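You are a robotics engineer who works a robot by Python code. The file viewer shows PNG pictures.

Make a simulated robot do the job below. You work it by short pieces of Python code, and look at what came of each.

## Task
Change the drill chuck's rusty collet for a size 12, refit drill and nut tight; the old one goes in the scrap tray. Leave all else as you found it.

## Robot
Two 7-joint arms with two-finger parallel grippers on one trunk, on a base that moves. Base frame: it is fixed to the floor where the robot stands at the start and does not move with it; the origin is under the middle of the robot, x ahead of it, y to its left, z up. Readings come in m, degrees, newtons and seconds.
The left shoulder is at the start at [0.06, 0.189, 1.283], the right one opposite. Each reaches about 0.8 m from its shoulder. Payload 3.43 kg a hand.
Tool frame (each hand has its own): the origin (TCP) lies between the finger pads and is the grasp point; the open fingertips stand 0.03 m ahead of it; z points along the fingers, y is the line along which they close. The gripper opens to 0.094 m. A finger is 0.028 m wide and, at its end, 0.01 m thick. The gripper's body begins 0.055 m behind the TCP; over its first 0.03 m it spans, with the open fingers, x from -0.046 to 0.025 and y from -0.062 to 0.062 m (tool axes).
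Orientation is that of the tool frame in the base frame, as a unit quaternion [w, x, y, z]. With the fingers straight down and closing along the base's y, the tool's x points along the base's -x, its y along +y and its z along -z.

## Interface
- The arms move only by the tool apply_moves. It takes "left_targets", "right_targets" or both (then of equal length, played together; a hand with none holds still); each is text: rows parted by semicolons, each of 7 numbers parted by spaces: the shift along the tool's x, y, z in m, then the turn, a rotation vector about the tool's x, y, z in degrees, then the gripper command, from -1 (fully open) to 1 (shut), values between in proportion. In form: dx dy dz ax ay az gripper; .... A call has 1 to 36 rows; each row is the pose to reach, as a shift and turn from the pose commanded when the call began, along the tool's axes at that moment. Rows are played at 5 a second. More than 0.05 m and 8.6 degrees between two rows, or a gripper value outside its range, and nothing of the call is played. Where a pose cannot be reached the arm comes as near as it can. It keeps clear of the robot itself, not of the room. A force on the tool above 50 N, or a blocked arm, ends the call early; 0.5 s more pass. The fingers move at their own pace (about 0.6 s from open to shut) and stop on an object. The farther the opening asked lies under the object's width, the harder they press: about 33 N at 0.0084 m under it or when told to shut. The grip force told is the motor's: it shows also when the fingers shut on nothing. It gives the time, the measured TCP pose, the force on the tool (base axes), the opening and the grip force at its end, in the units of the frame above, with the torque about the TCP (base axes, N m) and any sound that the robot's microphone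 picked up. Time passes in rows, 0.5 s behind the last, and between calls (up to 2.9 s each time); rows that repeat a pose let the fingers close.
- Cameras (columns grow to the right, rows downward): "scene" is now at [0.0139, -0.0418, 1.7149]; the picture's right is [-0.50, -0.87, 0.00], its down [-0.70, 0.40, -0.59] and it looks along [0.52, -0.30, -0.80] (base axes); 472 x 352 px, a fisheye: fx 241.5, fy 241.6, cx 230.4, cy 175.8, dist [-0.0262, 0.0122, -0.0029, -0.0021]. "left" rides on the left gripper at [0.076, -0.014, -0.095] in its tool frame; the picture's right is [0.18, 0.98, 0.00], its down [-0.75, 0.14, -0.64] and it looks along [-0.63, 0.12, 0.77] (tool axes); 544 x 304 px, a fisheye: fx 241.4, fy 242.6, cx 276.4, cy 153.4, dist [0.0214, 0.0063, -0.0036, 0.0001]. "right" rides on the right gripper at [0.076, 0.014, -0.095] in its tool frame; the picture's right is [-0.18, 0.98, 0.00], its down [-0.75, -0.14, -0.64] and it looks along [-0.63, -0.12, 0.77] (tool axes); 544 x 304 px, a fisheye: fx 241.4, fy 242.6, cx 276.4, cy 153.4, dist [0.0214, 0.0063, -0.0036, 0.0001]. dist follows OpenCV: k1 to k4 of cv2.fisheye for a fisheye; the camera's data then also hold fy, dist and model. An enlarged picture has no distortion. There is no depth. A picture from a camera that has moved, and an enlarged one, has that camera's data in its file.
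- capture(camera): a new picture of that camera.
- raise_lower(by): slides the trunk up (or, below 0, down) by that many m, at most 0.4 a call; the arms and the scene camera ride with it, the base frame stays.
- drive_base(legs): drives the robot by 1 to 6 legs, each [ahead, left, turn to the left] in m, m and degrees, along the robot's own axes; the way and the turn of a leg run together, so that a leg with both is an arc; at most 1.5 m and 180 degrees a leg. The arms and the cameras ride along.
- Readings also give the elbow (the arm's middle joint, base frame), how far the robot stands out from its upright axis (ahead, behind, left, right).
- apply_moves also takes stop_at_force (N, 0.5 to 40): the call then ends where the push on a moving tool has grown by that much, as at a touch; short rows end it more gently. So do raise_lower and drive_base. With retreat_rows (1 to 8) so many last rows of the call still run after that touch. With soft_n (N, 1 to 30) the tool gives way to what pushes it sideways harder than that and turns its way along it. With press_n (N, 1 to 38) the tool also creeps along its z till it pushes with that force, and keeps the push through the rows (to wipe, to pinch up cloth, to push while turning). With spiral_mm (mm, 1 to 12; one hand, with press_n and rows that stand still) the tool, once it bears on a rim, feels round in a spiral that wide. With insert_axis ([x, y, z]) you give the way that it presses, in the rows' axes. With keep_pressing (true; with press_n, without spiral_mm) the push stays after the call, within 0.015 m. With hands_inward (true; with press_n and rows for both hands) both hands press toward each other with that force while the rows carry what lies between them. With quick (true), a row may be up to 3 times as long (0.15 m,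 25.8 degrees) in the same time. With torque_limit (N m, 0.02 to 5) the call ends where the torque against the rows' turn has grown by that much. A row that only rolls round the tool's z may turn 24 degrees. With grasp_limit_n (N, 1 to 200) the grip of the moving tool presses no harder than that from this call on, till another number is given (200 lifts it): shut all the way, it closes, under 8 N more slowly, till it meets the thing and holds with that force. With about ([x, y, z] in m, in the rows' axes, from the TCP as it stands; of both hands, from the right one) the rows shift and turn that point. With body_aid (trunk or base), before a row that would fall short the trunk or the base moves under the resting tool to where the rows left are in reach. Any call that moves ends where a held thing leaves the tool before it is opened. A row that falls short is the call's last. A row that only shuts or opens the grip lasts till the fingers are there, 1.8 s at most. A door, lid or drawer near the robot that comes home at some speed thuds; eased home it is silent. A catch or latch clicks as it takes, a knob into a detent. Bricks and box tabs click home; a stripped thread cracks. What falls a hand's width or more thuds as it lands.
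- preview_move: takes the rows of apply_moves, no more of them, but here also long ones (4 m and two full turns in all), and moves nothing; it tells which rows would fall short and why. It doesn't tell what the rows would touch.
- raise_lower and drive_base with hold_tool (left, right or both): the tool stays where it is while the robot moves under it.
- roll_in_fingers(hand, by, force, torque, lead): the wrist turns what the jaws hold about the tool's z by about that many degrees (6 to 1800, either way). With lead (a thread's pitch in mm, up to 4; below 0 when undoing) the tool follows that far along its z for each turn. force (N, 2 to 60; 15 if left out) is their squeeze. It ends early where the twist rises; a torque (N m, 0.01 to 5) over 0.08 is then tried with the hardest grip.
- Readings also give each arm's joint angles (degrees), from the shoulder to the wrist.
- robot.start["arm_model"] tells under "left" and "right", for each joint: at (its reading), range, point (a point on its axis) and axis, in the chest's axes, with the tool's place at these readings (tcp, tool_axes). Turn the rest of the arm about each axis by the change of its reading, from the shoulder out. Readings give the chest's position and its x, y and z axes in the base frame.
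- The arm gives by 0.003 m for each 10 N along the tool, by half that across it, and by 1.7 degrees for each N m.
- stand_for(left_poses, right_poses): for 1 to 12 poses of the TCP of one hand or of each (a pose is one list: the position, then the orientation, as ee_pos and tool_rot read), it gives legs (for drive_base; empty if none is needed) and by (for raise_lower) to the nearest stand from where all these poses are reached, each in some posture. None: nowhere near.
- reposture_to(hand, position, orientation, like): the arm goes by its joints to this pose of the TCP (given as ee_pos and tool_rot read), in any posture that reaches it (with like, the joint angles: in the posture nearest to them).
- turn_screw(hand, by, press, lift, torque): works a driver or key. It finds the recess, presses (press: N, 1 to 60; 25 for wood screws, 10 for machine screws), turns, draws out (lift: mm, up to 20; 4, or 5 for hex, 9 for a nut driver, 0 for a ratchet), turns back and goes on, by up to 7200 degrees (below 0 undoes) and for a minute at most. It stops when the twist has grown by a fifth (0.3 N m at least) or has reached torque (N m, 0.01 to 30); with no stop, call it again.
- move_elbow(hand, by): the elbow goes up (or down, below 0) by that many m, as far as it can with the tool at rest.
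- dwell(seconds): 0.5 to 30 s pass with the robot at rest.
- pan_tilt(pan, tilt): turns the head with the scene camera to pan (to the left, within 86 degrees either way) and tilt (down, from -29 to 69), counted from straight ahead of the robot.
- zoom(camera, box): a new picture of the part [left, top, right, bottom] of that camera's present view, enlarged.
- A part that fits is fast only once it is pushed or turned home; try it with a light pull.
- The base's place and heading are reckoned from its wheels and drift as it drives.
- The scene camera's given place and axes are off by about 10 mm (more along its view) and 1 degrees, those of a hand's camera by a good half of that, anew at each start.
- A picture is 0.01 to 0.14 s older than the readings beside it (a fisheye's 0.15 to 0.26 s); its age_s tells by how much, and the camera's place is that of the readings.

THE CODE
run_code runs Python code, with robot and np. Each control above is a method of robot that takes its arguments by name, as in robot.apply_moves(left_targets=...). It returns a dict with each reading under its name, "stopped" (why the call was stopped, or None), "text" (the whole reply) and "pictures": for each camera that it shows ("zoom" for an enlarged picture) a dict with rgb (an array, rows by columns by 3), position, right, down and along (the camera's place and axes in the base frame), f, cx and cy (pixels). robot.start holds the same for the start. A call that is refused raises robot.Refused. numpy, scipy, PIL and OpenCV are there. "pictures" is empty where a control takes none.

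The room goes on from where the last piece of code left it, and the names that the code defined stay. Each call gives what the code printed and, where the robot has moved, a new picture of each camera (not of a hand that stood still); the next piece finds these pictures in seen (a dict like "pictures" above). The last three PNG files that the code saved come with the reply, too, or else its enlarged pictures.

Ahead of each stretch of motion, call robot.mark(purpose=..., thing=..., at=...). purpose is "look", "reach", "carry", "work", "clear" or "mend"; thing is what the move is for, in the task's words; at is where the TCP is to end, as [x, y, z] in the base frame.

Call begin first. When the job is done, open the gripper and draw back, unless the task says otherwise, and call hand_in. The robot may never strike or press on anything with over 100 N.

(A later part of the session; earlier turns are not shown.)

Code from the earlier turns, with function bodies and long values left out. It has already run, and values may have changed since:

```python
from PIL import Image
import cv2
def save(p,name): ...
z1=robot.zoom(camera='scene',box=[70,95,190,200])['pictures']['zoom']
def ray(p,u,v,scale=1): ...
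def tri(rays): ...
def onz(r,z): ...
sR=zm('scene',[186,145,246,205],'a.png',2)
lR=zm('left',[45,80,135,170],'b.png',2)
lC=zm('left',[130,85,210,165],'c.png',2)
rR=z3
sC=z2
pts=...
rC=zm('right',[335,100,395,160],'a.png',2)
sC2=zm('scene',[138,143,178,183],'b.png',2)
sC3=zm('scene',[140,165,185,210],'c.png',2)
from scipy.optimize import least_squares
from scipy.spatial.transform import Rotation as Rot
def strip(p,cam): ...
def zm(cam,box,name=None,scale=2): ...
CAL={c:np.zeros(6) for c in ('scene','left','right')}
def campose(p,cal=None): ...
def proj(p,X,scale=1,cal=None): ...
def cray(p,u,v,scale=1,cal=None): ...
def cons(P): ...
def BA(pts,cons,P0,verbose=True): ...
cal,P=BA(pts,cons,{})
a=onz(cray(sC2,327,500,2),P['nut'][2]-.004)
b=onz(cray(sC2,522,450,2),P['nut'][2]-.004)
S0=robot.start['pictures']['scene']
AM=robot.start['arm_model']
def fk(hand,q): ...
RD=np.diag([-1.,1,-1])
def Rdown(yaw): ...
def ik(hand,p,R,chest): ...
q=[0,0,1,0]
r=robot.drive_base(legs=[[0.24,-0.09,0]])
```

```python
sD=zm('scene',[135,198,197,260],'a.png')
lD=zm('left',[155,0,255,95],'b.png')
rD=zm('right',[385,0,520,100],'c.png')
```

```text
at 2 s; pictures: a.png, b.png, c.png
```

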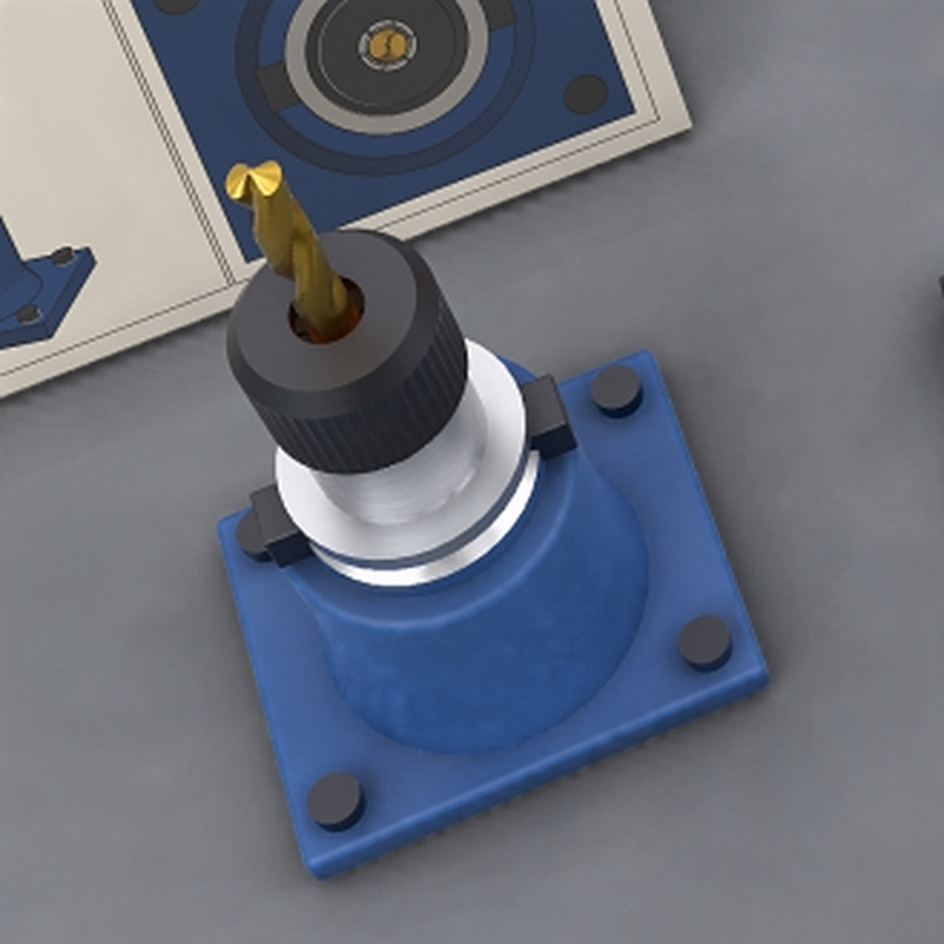

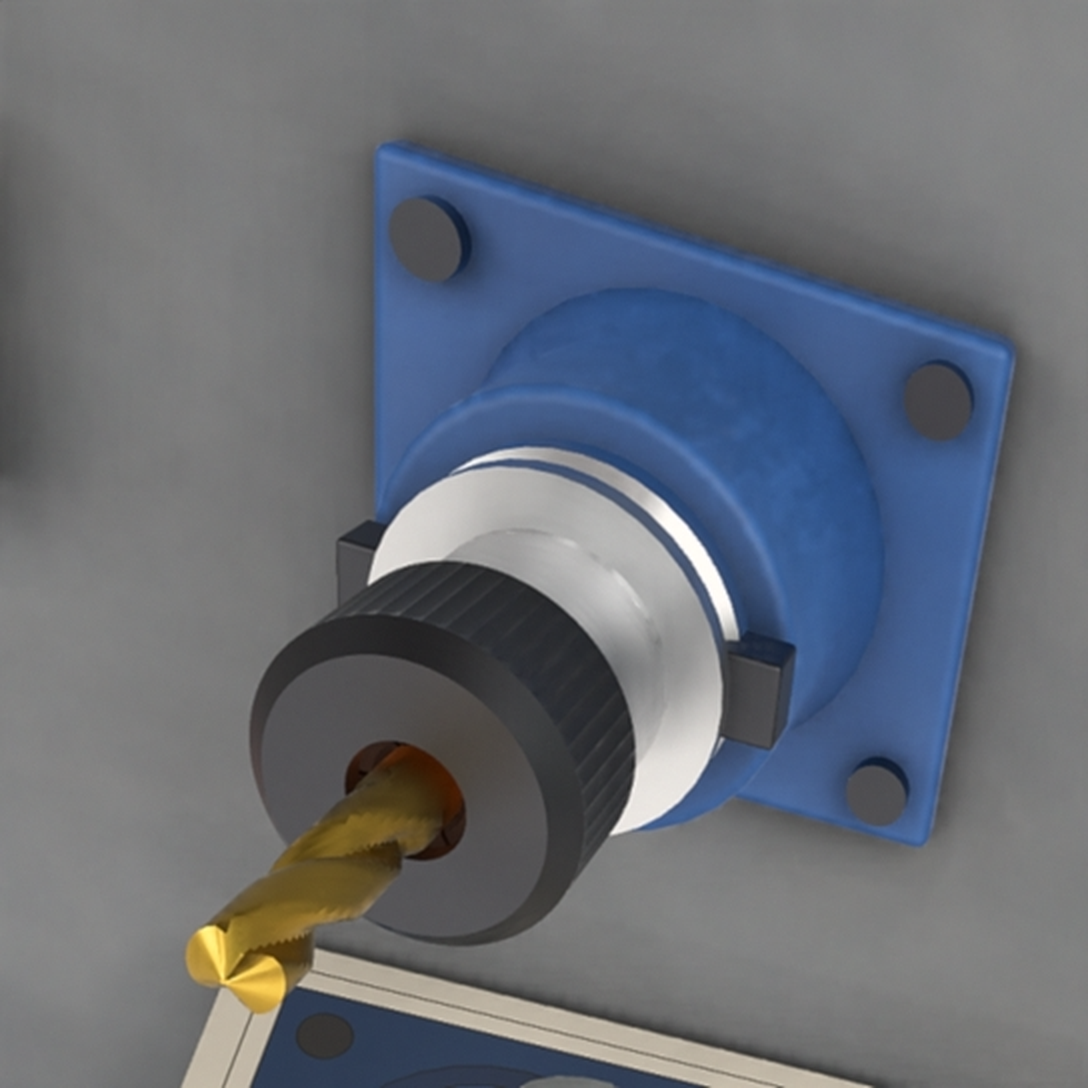

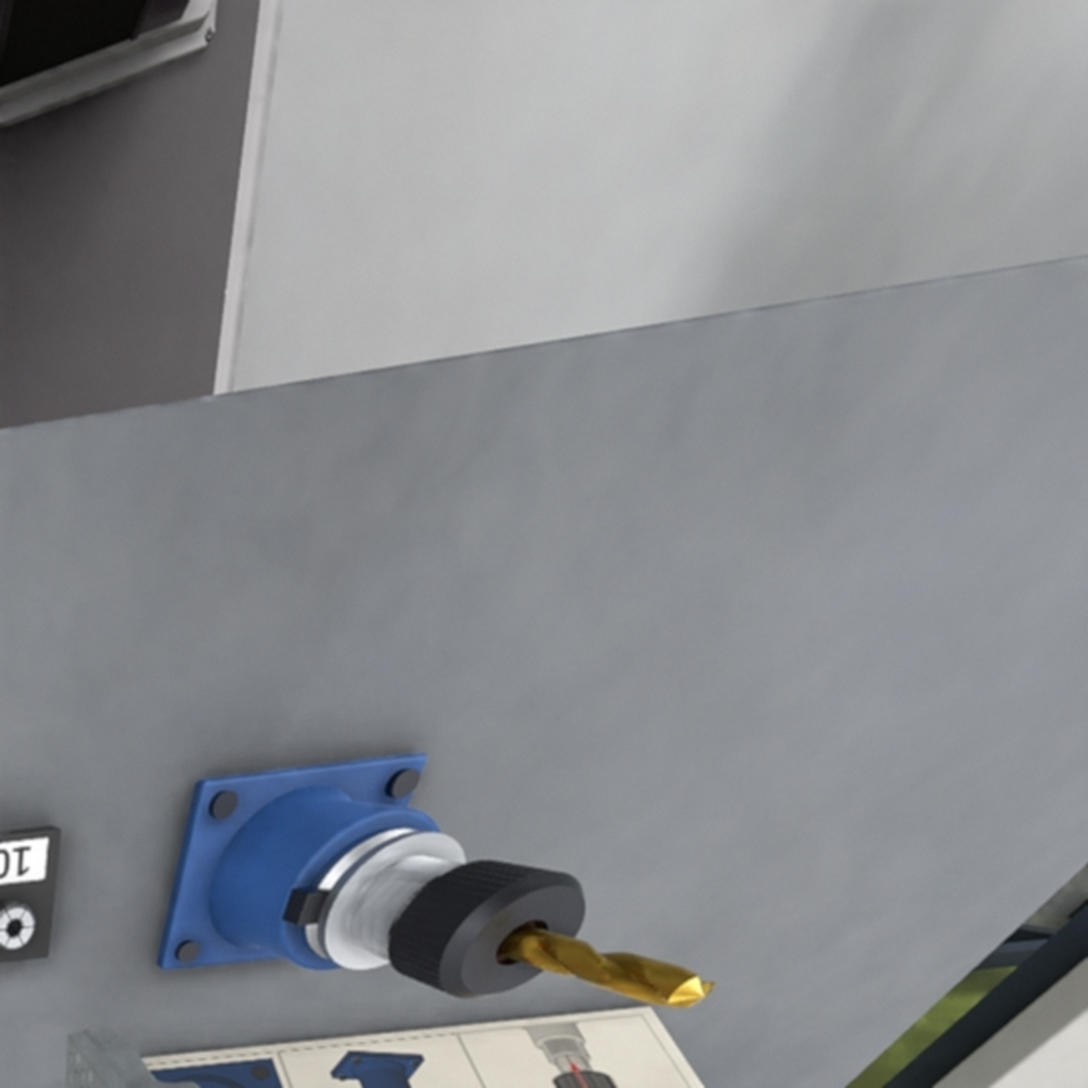

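```python
sE=zm('scene',[192,180,262,250],'a.png')
lE=zm('left',[45,0,155,112],'b.png')
rE=zm('right',[195,0,355,152],'c.png')
```

```text
at 2 s; pictures: a.png, b.png, c.png
```

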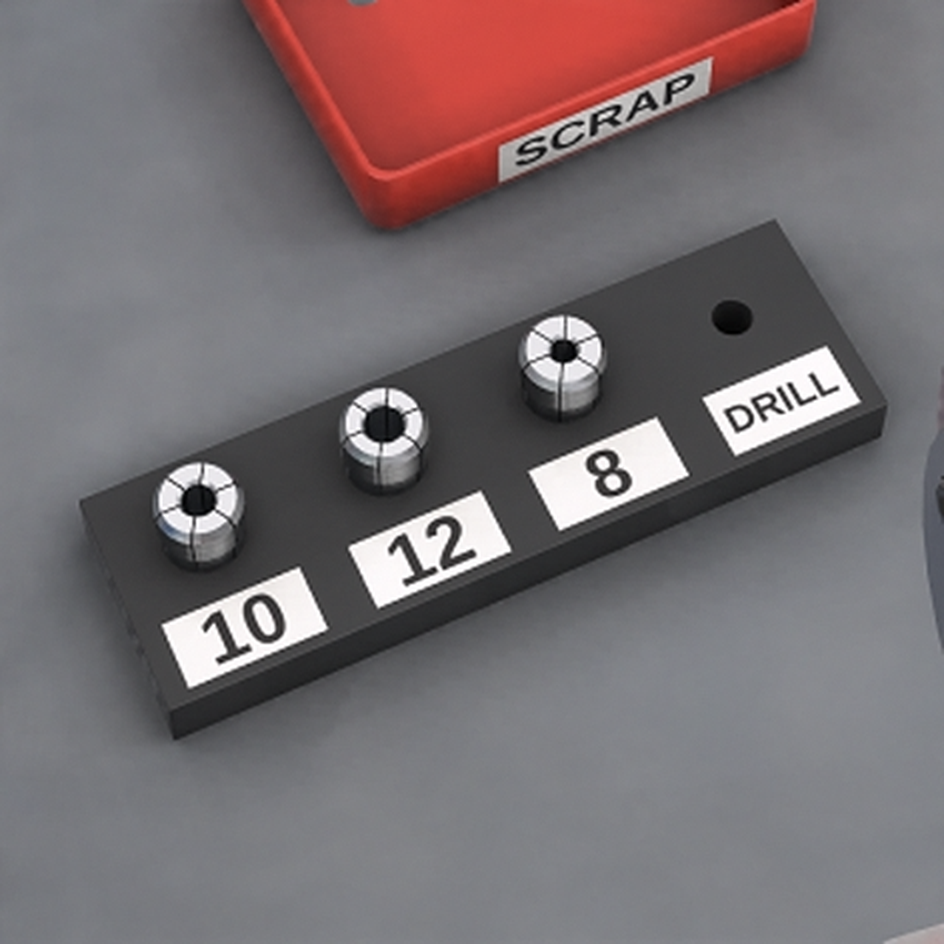

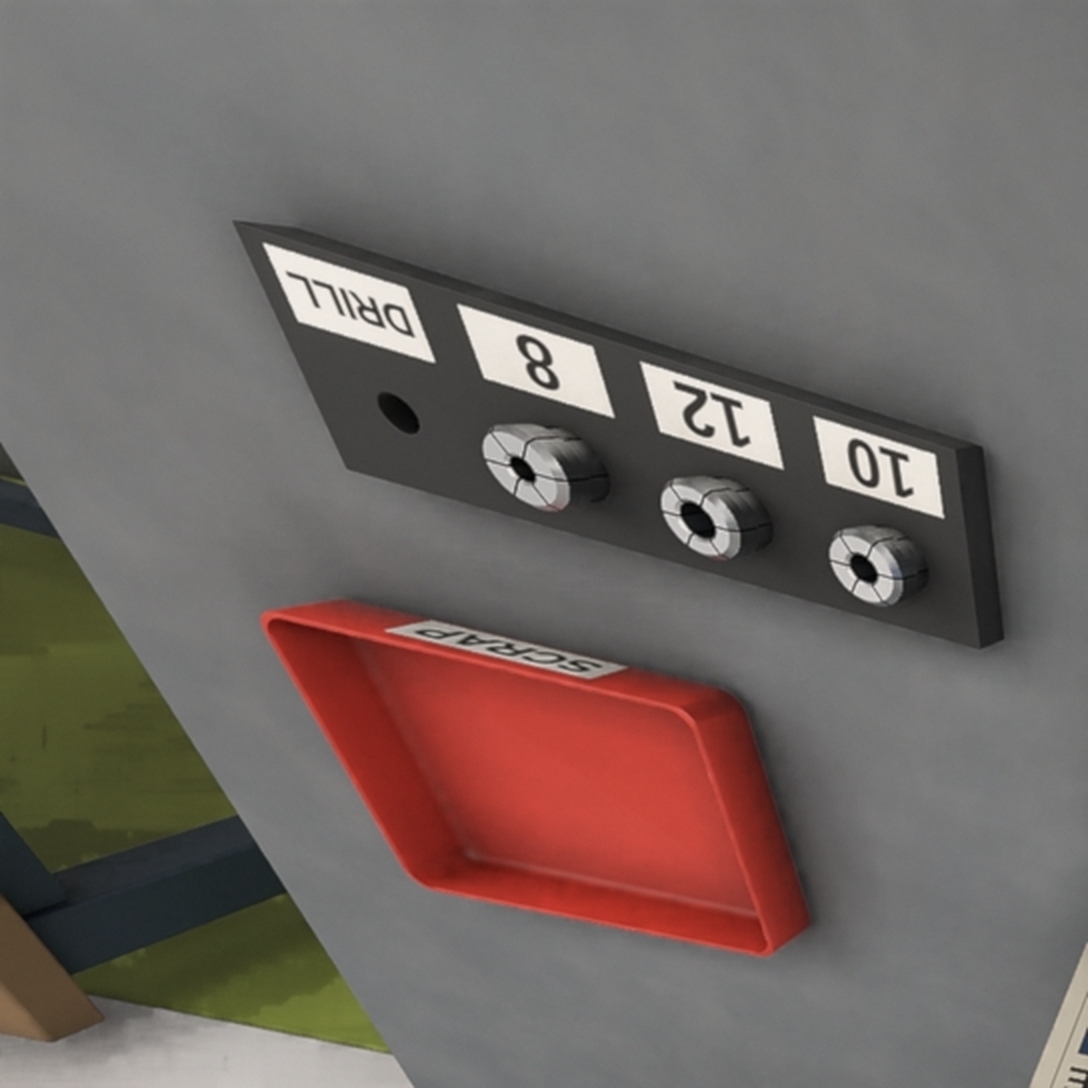

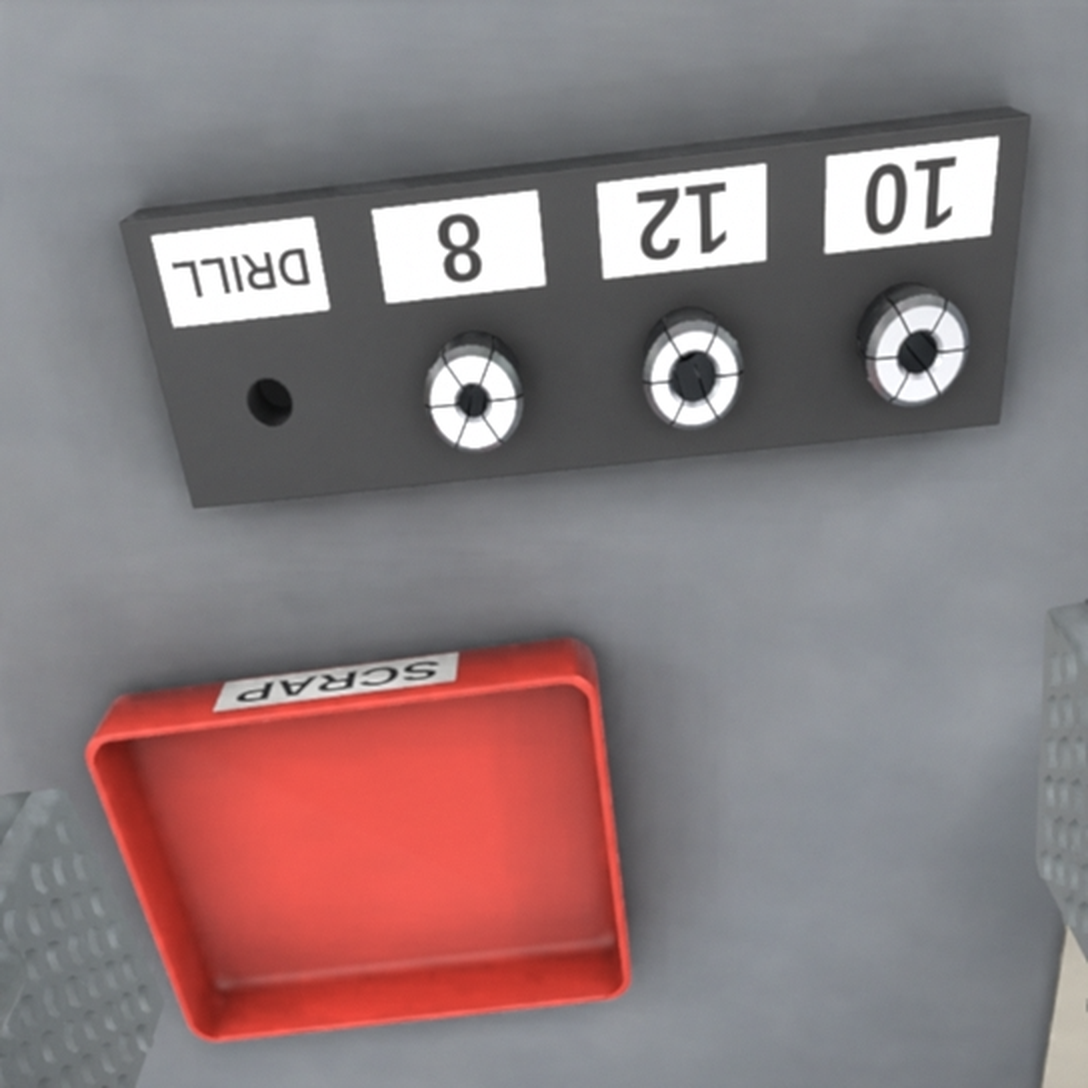

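```python
for p in (sR,sC,sC2,sC3,z1,lR,lC,rR,rC): p['old']=True
CAL['odo']=np.zeros(6)
def campose(p,cal=None):
    cal=CAL if cal is None else cal
    e=cal[p['cam']]
    if '_R' not in p:
        U,_,Vt=np.linalg.svd(np.array([p['right'],p['down'],p['along']],float).T); p['_R']=U@Vt
    R=p['_R']
    o,R=np.array(p['position'],float)+R@e[3:], R@cv2.Rodrigues(e[:3])[0]
    if p.get('old'):
        Q=cv2.Rodrigues(cal['odo'][:3])[0]; o=Q@o+cal['odo'][3:]; R=Q@R
    return o,R
new={
'c10':[(sE,198.5,499,2),(lE,862,568.5,2),(rE,917,353,2),(rD,14,927,2)],
'c12':[(sE,382.5,424.5,2),(lE,697.5,519,2),(rE,693,377,2)],
'c8':[(sE,564,350,2),(lE,521.5,467.5,2),(rE,474,401,2)],
'hole':[(sE,732,317,2),(lE,398.5,413,2),(rE,270,402,2)],
'l10a':[(sE,162,625,2),(lE,944,519,2),(rE,991,236,2)],
'l10b':[(sE,188,688,2),(lE,936,453,2),(rE,999.5,136,2)],
'l8a':[(sE,529,469,2),(lE,614,417.5,2),(rE,546,285.5,2)],
'l8b':[(sE,689,475,2),(lE,457,304,2),(rE,371.5,209.5,2)],
'lDb':[(sE,860,402,2),(lE,262.5,243,2),(rE,151.5,235.5,2),(lR,211,302,2)],
'rk_bot':[(sE,175,741,2),(lE,983,448,2),(rE,1009,107,2)],
'rk_bot2':[(sE,881,436,2),(rE,139,210,2)],
'tray1':[(lE,688,712,2),(rE,590,683,2)],
'tray2':[(lE,265,617,2),(rE,93,743,2)],
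'tray3':[(lE,422,883,2),(rE,203,1036,2)],
'tray4':[(lE,768,951,2),(rE,624,992,2)],
'bNR':[(sD,704,640,2),(lD,425,239,2),(rD,224,805,2)],
'bFR':[(sD,616,387,2),(rD,190,952,2)],
'bNL':[(sD,333.5,798,2),(lD,938,402,2),(rD,405,784,2)],
'bFL':[(lD,876,795,2)],
'nut':[(sD,326.5,310,2),(lD,405,800,2),(rD,523,942,2)],
'tip':[(sD,250.5,175,2),(lD,226,979,2),(rD,702,993,2)],
'card':[(sD,692,127,2),(sC2,765,468,2)],
}
for k,v in new.items(): pts.setdefault(k,[]).extend(v)
SIG={'scene':np.r_[[np.radians(.7)]*3,.007,.007,.012],'left':np.r_[[np.radians(.4)]*3,.0035,.0035,.006],'right':np.r_[[np.radians(.4)]*3,.0035,.0035,.006],'odo':np.r_[1e-4,1e-4,.01,.01,.01,1e-4]}
def BA(pts,cons,P0,verbose=True,show=None):
    names=list(pts); cams=list(CAL); n0=6*len(cams)
    obs={}
    for i,n in enumerate(names):
        for (p,u,v,s) in pts[n]:
            q=dict(p); q.update(right=[1,0,0],down=[0,1,0],along=[0,0,1])
            obs.setdefault(id(p),[p,[],[]]); obs[id(p)][1].append(i); obs[id(p)][2].append(ray(q,u,v,s)[1])
    def un(x): return {c:x[6*i:6*i+6] for i,c in enumerate(cams)},{n:x[n0+3*i:n0+3+3*i] for i,n in enumerate(names)}
    def f(x):
        cal,P=un(x); r=[cal[c]/SIG[c] for c in cams]; X=x[n0:].reshape(-1,3)
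        for p,ii,dd in obs.values():
            o,R=campose(p,cal); w=X[ii]-o; L=np.linalg.norm(w,axis=1)[:,None]
            r.append((np.cross(w,np.array(dd)@R.T)/np.hypot(0.0006*L,0.0002)).ravel())
        return np.concatenate(r+[np.array(cons(P))])
    x0=np.concatenate([CAL[c] for c in cams]+[P0.get(n,np.array([.66,-.1,.9])) for n in names])
    s=least_squares(f,x0,x_scale=0.01,loss='soft_l1',f_scale=2); cal,P=un(s.x)
    cov=np.linalg.inv(s.jac.T@s.jac); sc,sP=un(np.sqrt(np.diag(cov)))
    if verbose:
        print('cost',s.cost,len(s.fun),np.abs(s.fun).max())
        for c in cams: print(c,np.degrees(cal[c][:3]).round(2),(cal[c][3:]*1000).round(1),'+-',np.degrees(sc[c][:3]).round(2),(sc[c][3:]*1000).round(1))
        for n in (show or names): print(n,P[n],(sP[n]*1000).round(1))
    return cal,P
cal,P=BA(pts,cons,P); CAL.update(cal)
```

```text
cost 58.90552518974978 339 3.8119731369983367
scene [1.14 0.83 0.29] [-5.9 -0.5 -8.5] +- [0.1  0.19 0.23] [3.4 3.  6.4]
left [-0.04 -0.31 -0.35] [-1.  -4.6 -6.3] +- [0.08 0.18 0.22] [3.2 3.  4.7]
right [-0.11  0.11  0.28] [0.7 3.4 4.7] +- [0.09 0.2  0.22] [3.1 2.9 4.8]
odo [-0.   -0.    0.31] [-1.3 -0.8  0.1] +- [0.01 0.01 0.06] [2.9 1.7 0.1]
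c10 [ 0.6593 -0.2614  0.8991] [4.3 2.8 7.2]
c12 [ 0.6546 -0.3203  0.899 ] [4.3 3.2 7.3]
c8 [ 0.6501 -0.3797  0.8992] [4.3 3.7 7.3]
hole [ 0.6455 -0.4389  0.8764] [4.4 4.3 7.5]
l10a [ 0.6397 -0.2375  0.8765] [4.1 2.7 7.5]
l10b [ 0.6176 -0.2356  0.8764] [4.  2.7 7.5]
l8a [ 0.6305 -0.3565  0.8765] [4.2 3.5 7.5]
l8b [ 0.6051 -0.3981  0.8764] [4.1 3.9 7.5]
rk_bot [ 0.6149 -0.2278  0.855 ] [4.  2.7 7.7]
rk_bot2 [ 0.5962 -0.4644  0.855 ] [4.1 4.5 7.7]
tray1 [ 0.7382 -0.3618  0.8896] [4.9 3.6 7.4]
tray2 [ 0.7315 -0.5237  0.8896] [5.1 5.2 7.4]
bNR [ 0.6198 -0.1309  0.8753] [4.  2.6 7.5]
bFR [ 0.7025 -0.1369  0.8754] [4.6 2.7 7.5]
bNL [ 0.6277 -0.0276  0.8753] [4.1 3.  7.5]
bFL [ 0.7104 -0.0341  0.8754] [4.7 3.  7.5]
nut [ 0.6646 -0.0822  1.0438] [4.3 2.7 5.9]
tip [ 0.6643 -0.0821  1.1095] [4.3 2.7 5.3]
lDb [ 0.6005 -0.4574  0.8765] [4.2 4.4 7.5]
tray3 [ 0.8551 -0.5305  0.8875] [6.2 5.5 7.5]
tray4 [ 0.8601 -0.3686  0.8905] [6.1 3.9 7.4]
card [ 0.7831 -0.1907  0.8601] [6.1 2.9 8.9]
at 2 s; pictures: none, as the robot has not moved
```

```python
lF1=zm('left',[135,88,235,188]); lF2=zm('left',[325,112,425,212])
rF1=zm('right',[130,100,230,200],'a.png')
rF2=zm('right',[335,70,445,180],'b.png')
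rF0=zm('right',[90,60,490,300],'c.png')
st0=r
```

```text
at 2 s; pictures: a.png, b.png, c.png
```

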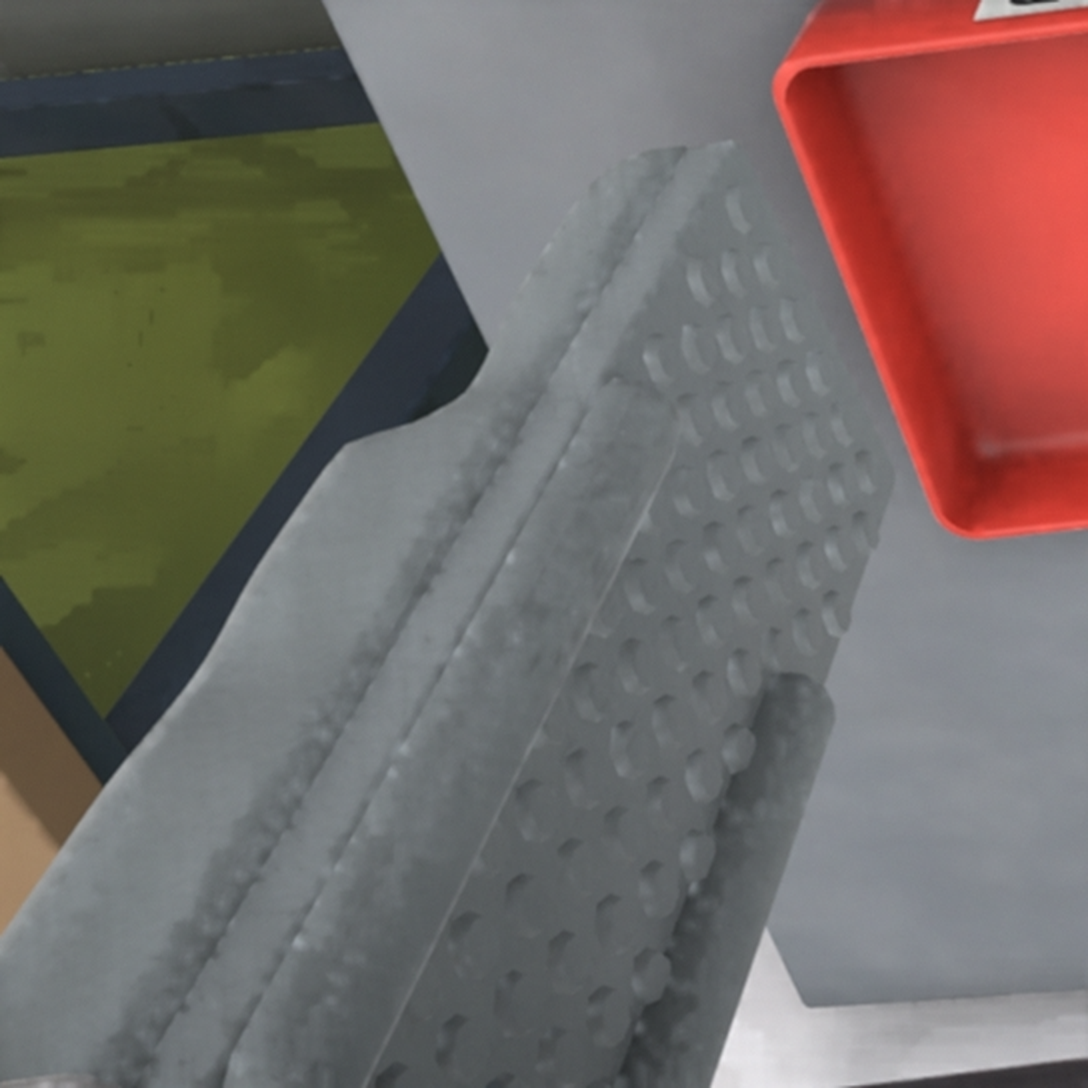

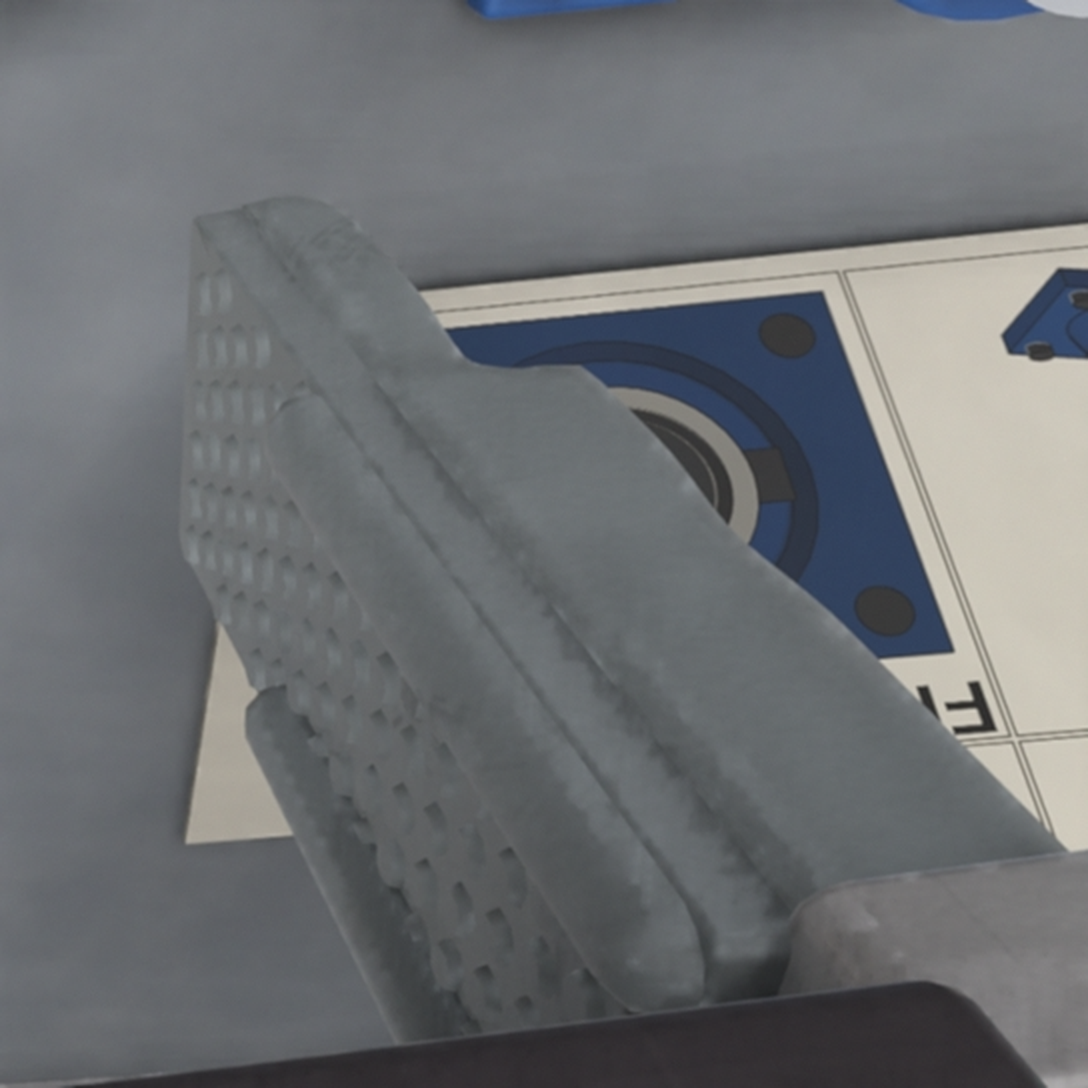

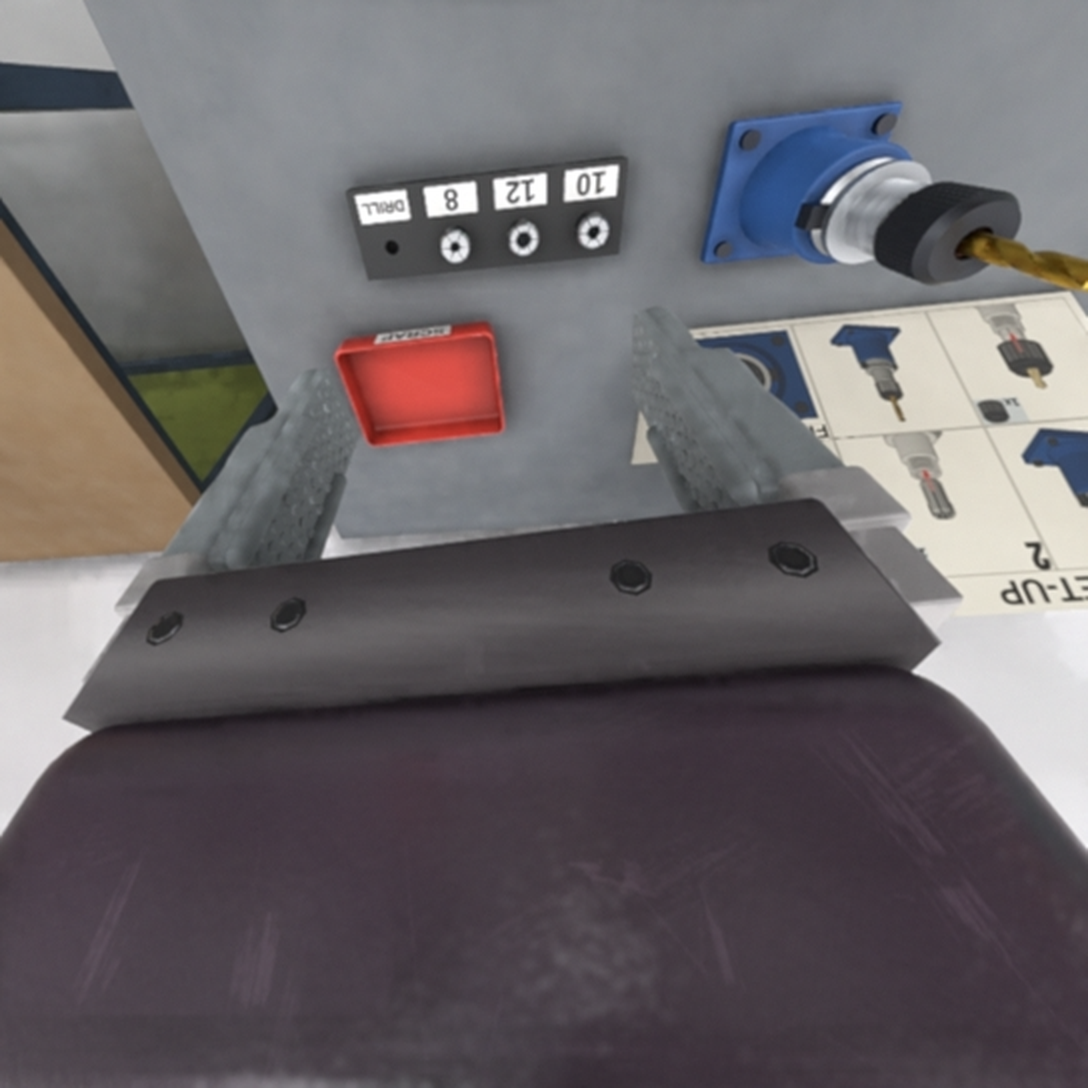

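```python
def q2R(q): return Rot.from_quat([q[1],q[2],q[3],q[0]]).as_matrix()
LAST=dict(r)
def pose(h,r=None):
    r=r or LAST; return np.array(r[h+'_ee_pos'],float),q2R(r[h+'_tool_rot'])
def toolray(p,u,v,s,h,st):
    o,d=cray(p,u,v,s); t,R=pose(h,st); return R.T@(o-t),R.T@d
for a in ((rF1,733,140),(rF1,893,480),(rF2,194,217),(rF2,181,545)): print(onz(toolray(*a,2,'right',st0),0.03))
CMD={h:pose(h) for h in ('left','right')}; GR={'left':-1.,'right':-1.}
def gw(w): return float(np.clip(1-2*w/0.0943,-1,1))
def yawof(R): return float(np.degrees(np.arctan2(-R[0,1],R[1,1])))
def fmt(h,poses):
    p0,R0=CMD[h]
    return '; '.join(' '.join('%.5f'%x for x in np.r_[R0.T@(p-p0),Rot.from_matrix(R0.T@R).as_rotvec(degrees=True),g]) for p,R,g in poses)
def show(r,hands=('left','right')):
    print('t',r['t'],'stopped:',r['stopped'])
    for h in hands:
        p,R=pose(h,r); print(' ',h,p,'cmd-meas',((CMD[h][0]-p)*1000).round(1),'yaw %.1f'%yawof(R),'tilt',np.degrees(R[:2,2]).round(2),'F',r[h+'_wrist_force'],'M',r[h+'_moment'],'w',r[h+'_grip_width'],'gf',r[h+'_grip_force'],'q',r[h+'_joint angles'])
    for l in r['text'].splitlines():
        if not l.startswith(('t:','left_','right_','trunk travel','robot x','stands out','chest','head pan')): print('  >',l)
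def play(left=None,right=None,quiet=False,**kw):
    a={h+'_targets':fmt(h,ps) for h,ps in (('left',left),('right',right)) if ps}
    r=robot.apply_moves(**a,**kw); LAST.update(r)
    for h,ps in (('left',left),('right',right)):
        if ps:
            CMD[h]=pose(h,r) if r['stopped'] or 'press_n' in kw or 'soft_n' in kw else (np.array(ps[-1][0]),ps[-1][1]); GR[h]=ps[-1][2]
    if not quiet: show(r,[h for h,ps in (('left',left),('right',right)) if ps])
    return r
def path(h,wps,R=None,g=None,n=None,v=0.035,blend=0.04,rot_span=(0,1),g_span=(0,1),start=None):
    p0,R0,g0=start or (*CMD[h],GR[h]); R=R0 if R is None else R; g=g0 if g is None else g
    W=[np.array(p0,float)]+[np.array(w,float) for w in wps]; C=[W[0]]
    for i in range(1,len(W)-1):
        a=W[i-1]-W[i]; b=W[i+1]-W[i]; la,lb=np.linalg.norm(a),np.linalg.norm(b)
        bl=blend[i-1] if np.ndim(blend) else blend
        A=W[i]+a/la*min(bl,la*(.5 if i>1 else 1)); B=W[i]+b/lb*min(bl,lb*(.5 if i<len(W)-2 else 1))
        C+=[(1-t)**2*A+2*t*(1-t)*W[i]+t*t*B for t in np.linspace(0,1,15)]
    C=np.array(C+[W[-1]]); S=np.r_[0,np.cumsum(np.linalg.norm(np.diff(C,axis=0),axis=1)+1e-9)]
    rv=Rot.from_matrix(R0.T@R).as_rotvec(); ang=np.degrees(np.linalg.norm(rv))
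    def prof(n):
        w=np.minimum(1,np.minimum(np.arange(1,n+1),np.arange(n,0,-1))/2.5); return np.cumsum(w)/w.sum()
    if n is None:
        n=1
        while True:
            m=np.diff(np.r_[0,prof(n)]).max()
            if m*S[-1]<=v and m*ang/(rot_span[1]-rot_span[0])<=8.4: break
            n+=1
    sp=lambda s,a: float(np.clip((s-a[0])/(a[1]-a[0]),0,1))
    return [(np.array([np.interp(s*S[-1],S,C[:,k]) for k in range(3)]),R0@Rot.from_rotvec(rv*sp(s,rot_span)).as_matrix(),g0+(g-g0)*sp(s,g_span)) for s in prof(n)]
tgt=[0.6646,-0.0822,1.162]
pr=path('right',[[0.655,-0.15,1.18],tgt],Rdown(-110),gw(0.068))
pl=path('left',[[0.60,0.17,1.22]],n=len(pr))
pv=robot.preview_move(left_targets=fmt('left',pl),right_targets=fmt('right',pr)); print(len(pr),pv['text'])
```

```text
[ 0.0147 -0.0455  0.03  ]
[-0.013  -0.0454  0.03  ]
[0.0149 0.0511 0.03  ]
[-0.013   0.0512  0.03  ]
15 every row is in reach
at 2 s; pictures: scene
```

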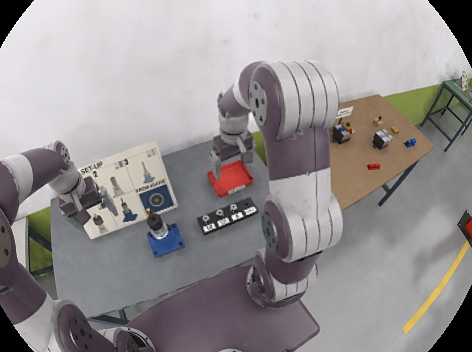

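```python
tgt=[0.6655,-0.085,1.162]
pr=path('right',[[0.655,-0.15,1.18],tgt],Rdown(-110),gw(0.068))
pl=path('left',[[0.60,0.17,1.22]],n=len(pr))
robot.mark(purpose='reach',thing='nut',at=tgt)
st1=play(left=pl,right=pr)
```

```text
t 6.7 stopped: None
  left [0.598  0.1705 1.2227] cmd-meas [ 2.  -0.5 -2.7] yaw 0.6 tilt [0. 0.] F [0.2, 0.6, 0.0] M [-0.01, -0.01, 0.0] w 0.0943 gf 0.1 q [11.9, 8.8, 3.9, 120.2, -0.1, 47.1, -11.9]
  right [ 0.6637 -0.0864  1.1609] cmd-meas [1.8 1.4 1.1] yaw -109.8 tilt [-0.23  0.12] F [0.1, -0.8, 1.2] M [-0.01, 0.01, 0.0] w 0.0668 gf 0.1 q [-26.6, 25.5, 13.2, 94.9, 0.2, 46.5, 136.9]
  > left joints allow a turn about the tool's z of: [160.0, -180.0]
  > right joints allow a turn about the tool's z of: [30.0, -310.0]
at 7 s; pictures: scene, right, left
```

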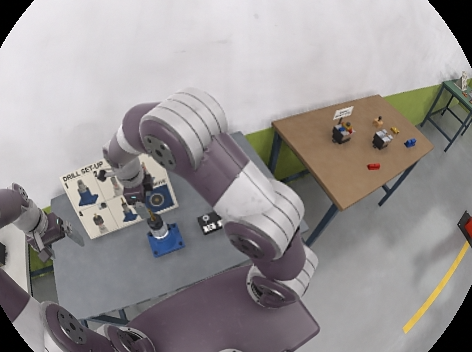

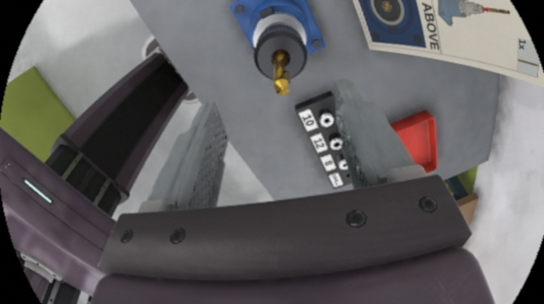

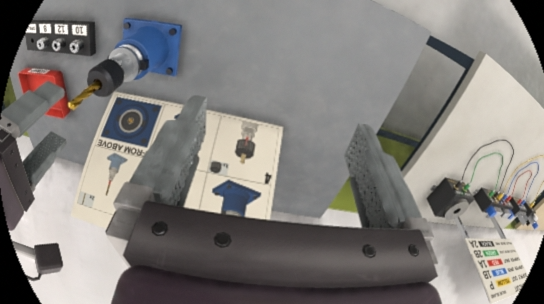

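```python
rG=zm('right',[225,0,330,100],'a.png')
rH=zm('right',[285,72,375,192],'b.png')
lG=zm('left',[20,5,185,125],'c.png')
rF3=zm('right',[160,95,250,185])
print(st1['text'])
```

```text
t: 6.7
left_ee_pos: [0.598, 0.1705, 1.2227]
left_tool_rot: [0.0, -0.005, 1.0, 0.0]
left_wrist_force: [0.2, 0.6, 0.0]
left_moment: [-0.01, -0.01, 0.0]
left_grip_width: 0.0943
left_grip_force: 0.1
left_joint angles: [11.9, 8.8, 3.9, 120.2, -0.1, 47.1, -11.9]
left_elbow: [0.3803, 0.121, 1.5856]
right_ee_pos: [0.6637, -0.0864, 1.1609]
right_tool_rot: [-0.002, 0.818, 0.575, -0.001]
right_wrist_force: [0.1, -0.8, 1.2]
right_moment: [-0.01, 0.01, 0.0]
right_grip_width: 0.0668
right_grip_force: 0.1
right_joint angles: [-26.6, 25.5, 13.2, 94.9, 0.2, 46.5, 136.9]
right_elbow: [0.4678, -0.188, 1.5282]
left joints allow a turn about the tool's z of: [160.0, -180.0]
right joints allow a turn about the tool's z of: [30.0, -310.0]
trunk travel left (down, up): [-0.855, 0.135]
robot x, y, heading: [0.2296, -0.0869, 0.5]
stands out: [0.496, 0.263, 0.317, 0.276]
chest position: [0.2327, -0.0888, 1.2834]
chest axes: [[0.9999, 0.0112, -0.0013], [-0.0112, 0.9999, -0.0006], [0.0013, 0.0006, 1.0]]
head pan, tilt: [-29.8, 53.5]
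at 7 s; pictures: a.png, b.png, c.png
```

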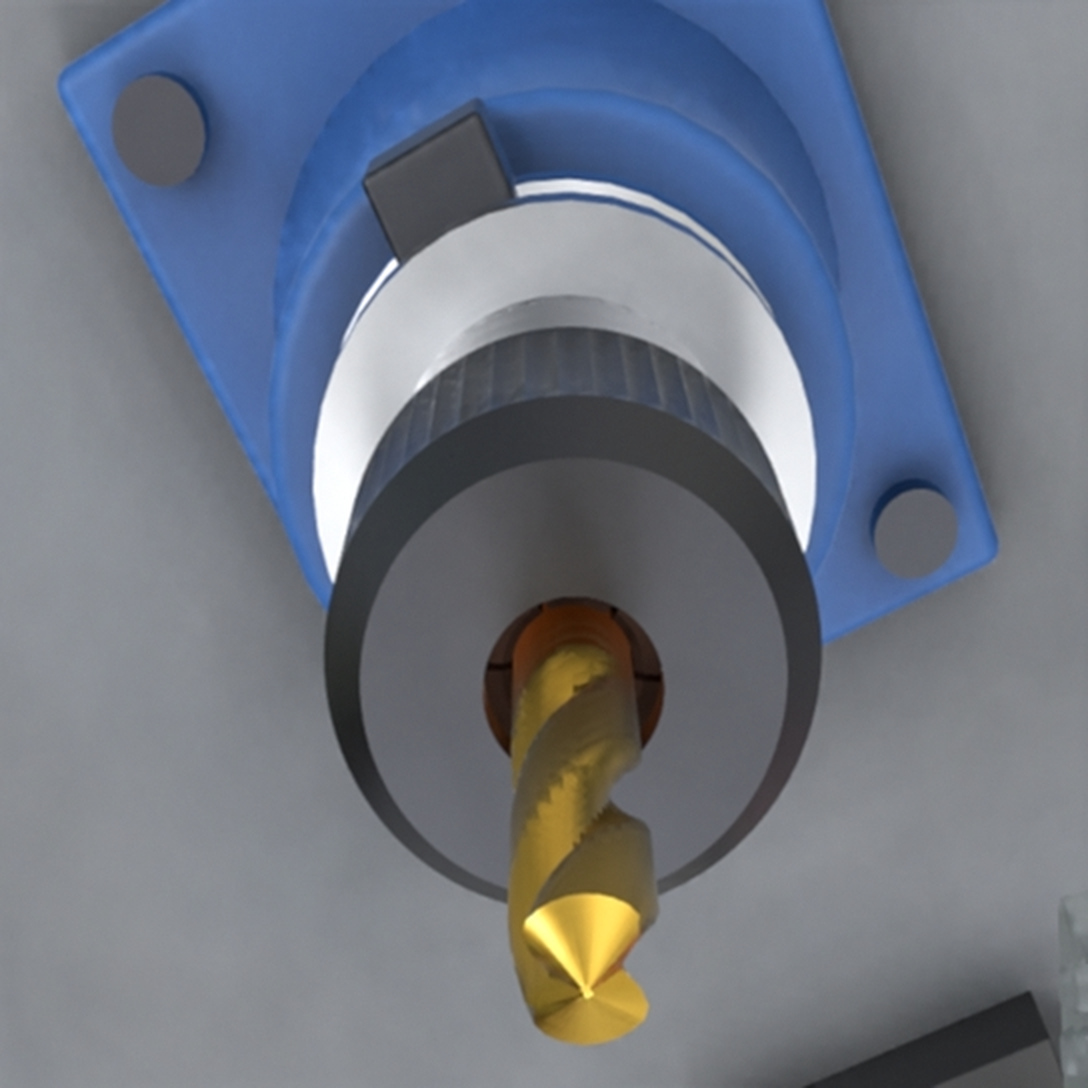

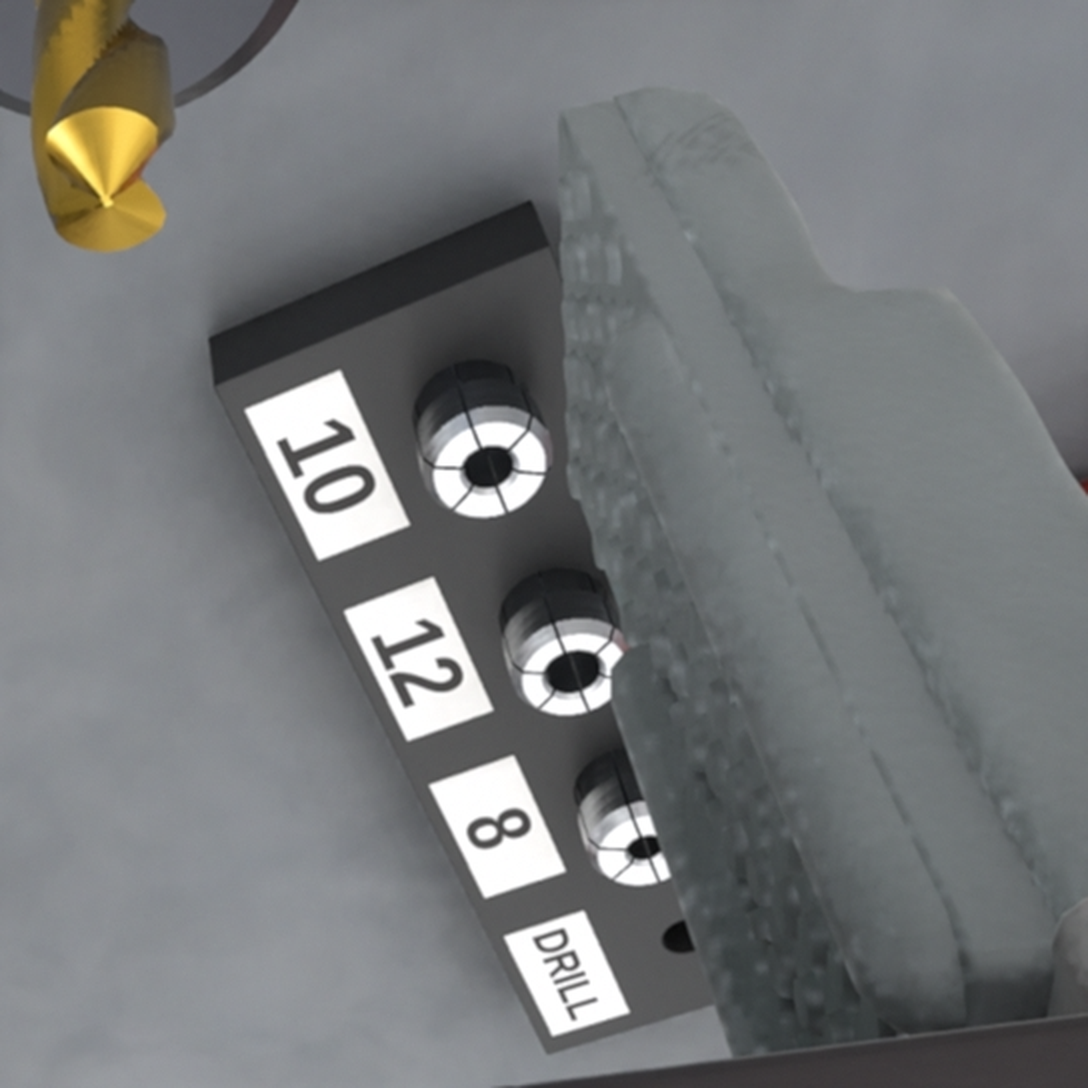

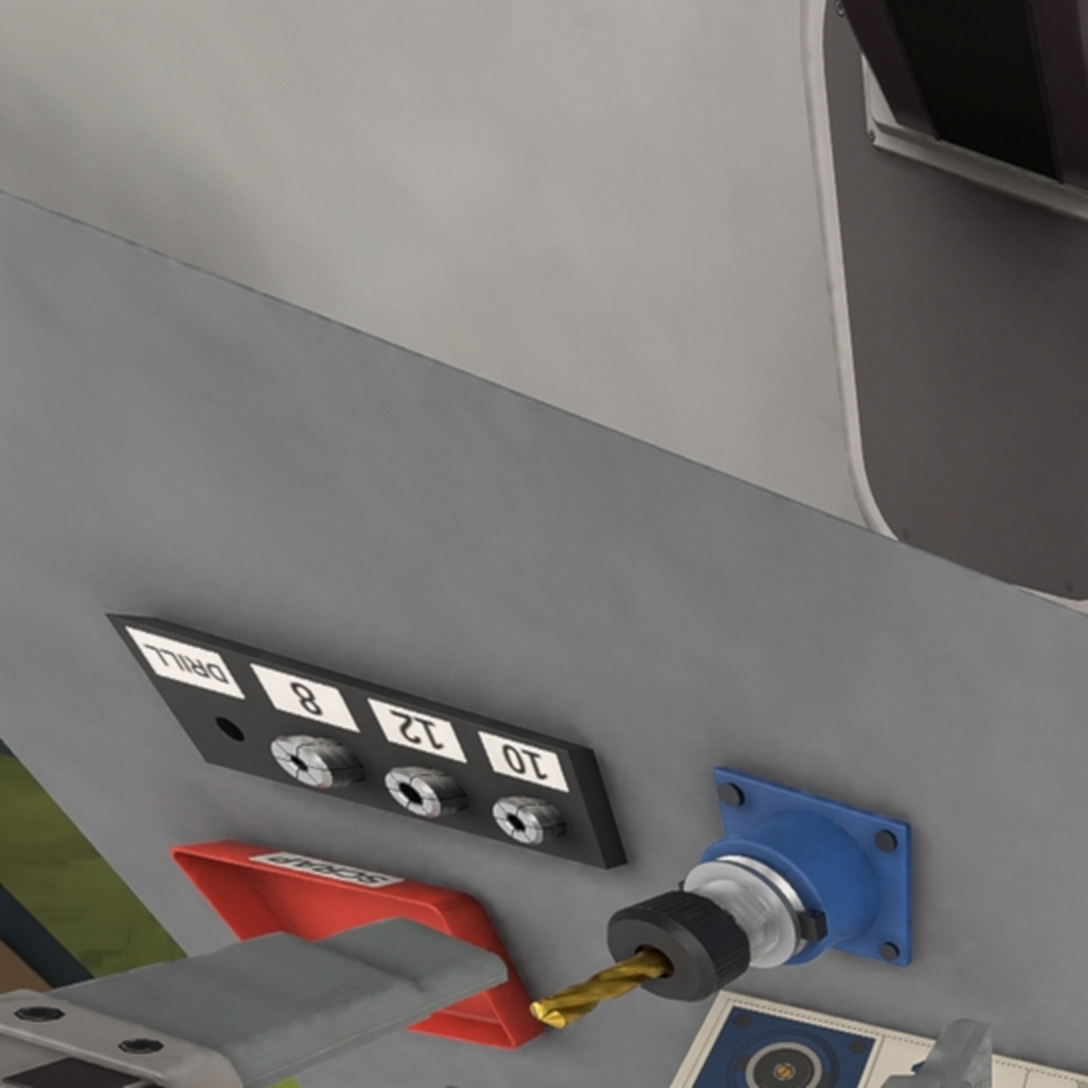

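```python
def add(new):
    for k,v in new.items(): pts.setdefault(k,[]).extend(v)
add({'bNL':[(rG,158,130,2),(lG,884,842,2)],'bFR':[(rG,916,533,2)],'bNR':[(lG,730,795,2)],'bFL':[(lG,888,951,2)],
'nut':[(rG,574,688,2),(lG,652,962,2)],'tip':[(rG,587,993,2),(lG,539,1018,2)],
'c10':[(rH,488,467,2),(lG,516,821,2)],'c12':[(rH,572,671,2),(lG,410,793,2)],'c8':[(rH,644,848,2),(lG,298,762,2)],
'l10a':[(rH,341,371,2),(lG,569,794,2)],'l10b':[(rH,244,410,2),(lG,557,754,2)],'l8a':[(rH,514,755,2),(lG,359,733,2)],'l8b':[(rH,483,898,2),(lG,250,663,2)],'lDb':[(rH,551,1038,2),(lG,125,627,2)],'rk_bot':[(rH,209,338,2),(lG,593,749,2)],'hole':[(lG,230,729,2)],
'f1':[(rF1,733,140,2)],'f2':[(rF1,893,480,2)],'f3':[(rF2,194,217,2)],'f4':[(rF2,181,545,2)],'f3b':[(rH,560,112,2)]})
cons0=cons
def cons1(P):
    r=cons0(P); t,R=pose('right',st0); F={k:R.T@(P[k]-t) for k in ('f1','f2','f3','f4')}
    t,R=pose('right',st1); Fb=R.T@(P['f3b']-t)
    r+=list((F['f1']*[1,-1,1]-F['f3'])/2e-4)+list((F['f2']*[-1,-1,1]-F['f3'])/4e-4)+list((F['f4']*[-1,1,1]-F['f3'])/4e-4)
    r+=[(F['f3'][2]-.03)/1e-3,(F['f3'][0]-.014)/5e-4]+list((Fb+[0,(0.0944-0.0668)/2,0]-F['f3'])/2e-4)
    return r
t,R=pose('right',st0)
for k,v in dict(f1=[.014,-.048,.03],f2=[-.014,-.048,.03],f3=[.014,.048,.03],f4=[-.014,.048,.03]).items(): P[k]=t+R@v
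t,R=pose('right',st1); P['f3b']=t+R@[.014,.034,.03]
cal,P=BA(pts,cons1,P,show=['nut','tip','c12','hole','rk_bot','tray1','tray3']); CAL.update(cal)
t,R=pose('right',st0); print(R.T@(P['f3']-t))
def circ(c,r,n=60): a=np.linspace(0,2*np.pi,n,endpoint=False); return np.array(c)+np.c_[r*np.cos(a),r*np.sin(a),0*a]
def overlay(p,sets,name,scale=2):
    im=np.array(Image.fromarray(np.asarray(p['rgb']).astype(np.uint8)).resize((p['rgb'].shape[1]*scale,p['rgb'].shape[0]*scale),Image.LANCZOS))
    for i,X in enumerate(sets):
        for u,v in proj(p,np.atleast_2d(X),scale): cv2.circle(im,(int(u*16),int(v*16)),28,[(0,255,0),(255,0,255),(0,255,255),(255,60,0)][i%4],-1,cv2.LINE_AA,4)
    Image.fromarray(im).save(name)
N=P['nut']; sets=[circ(N,.021),circ(N,.009),circ(N-[0,0,.004],.025),circ(N-[0,0,.034],.025),P['tip']]
overlay(rG,sets,'a.png'); overlay(lD,sets,'b.png')
```

```text
cost 120.56395518669247 452 6.711008527765712
scene [1.05 1.01 0.55] [-6.7 -3.1 -6.8] +- [0.09 0.1  0.07] [1.7 1.6 1.5]
left [ 0.05 -0.5  -0.11] [-3.5 -2.5 -4.7] +- [0.05 0.07 0.06] [0.5 0.9 1. ]
right [-0.03  0.08  0.59] [-1.9  4.4  5.1] +- [0.05 0.05 0.06] [0.2 0.7 1. ]
odo [-0.  -0.   0.3] [-0.1  0.3  0.1] +- [0.01 0.01 0.06] [0.4 0.7 0.1]
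nut [ 0.6663 -0.0846  1.0449] [0.2 0.3 1.1]
tip [ 0.666  -0.0847  1.1104] [0.2 0.3 1.1]
c12 [ 0.6549 -0.3222  0.8997] [0.2 0.3 1.2]
hole [ 0.645  -0.4404  0.8773] [0.4 0.4 1.3]
rk_bot [ 0.6156 -0.2296  0.8561] [0.2 0.2 1.3]
tray1 [ 0.7379 -0.3641  0.8903] [0.5 0.3 1.3]
tray3 [ 0.8534 -0.5326  0.8885] [0.9 0.9 1.7]
[0.0138 0.0483 0.0301]
at 7 s; pictures: a.png, b.png
```

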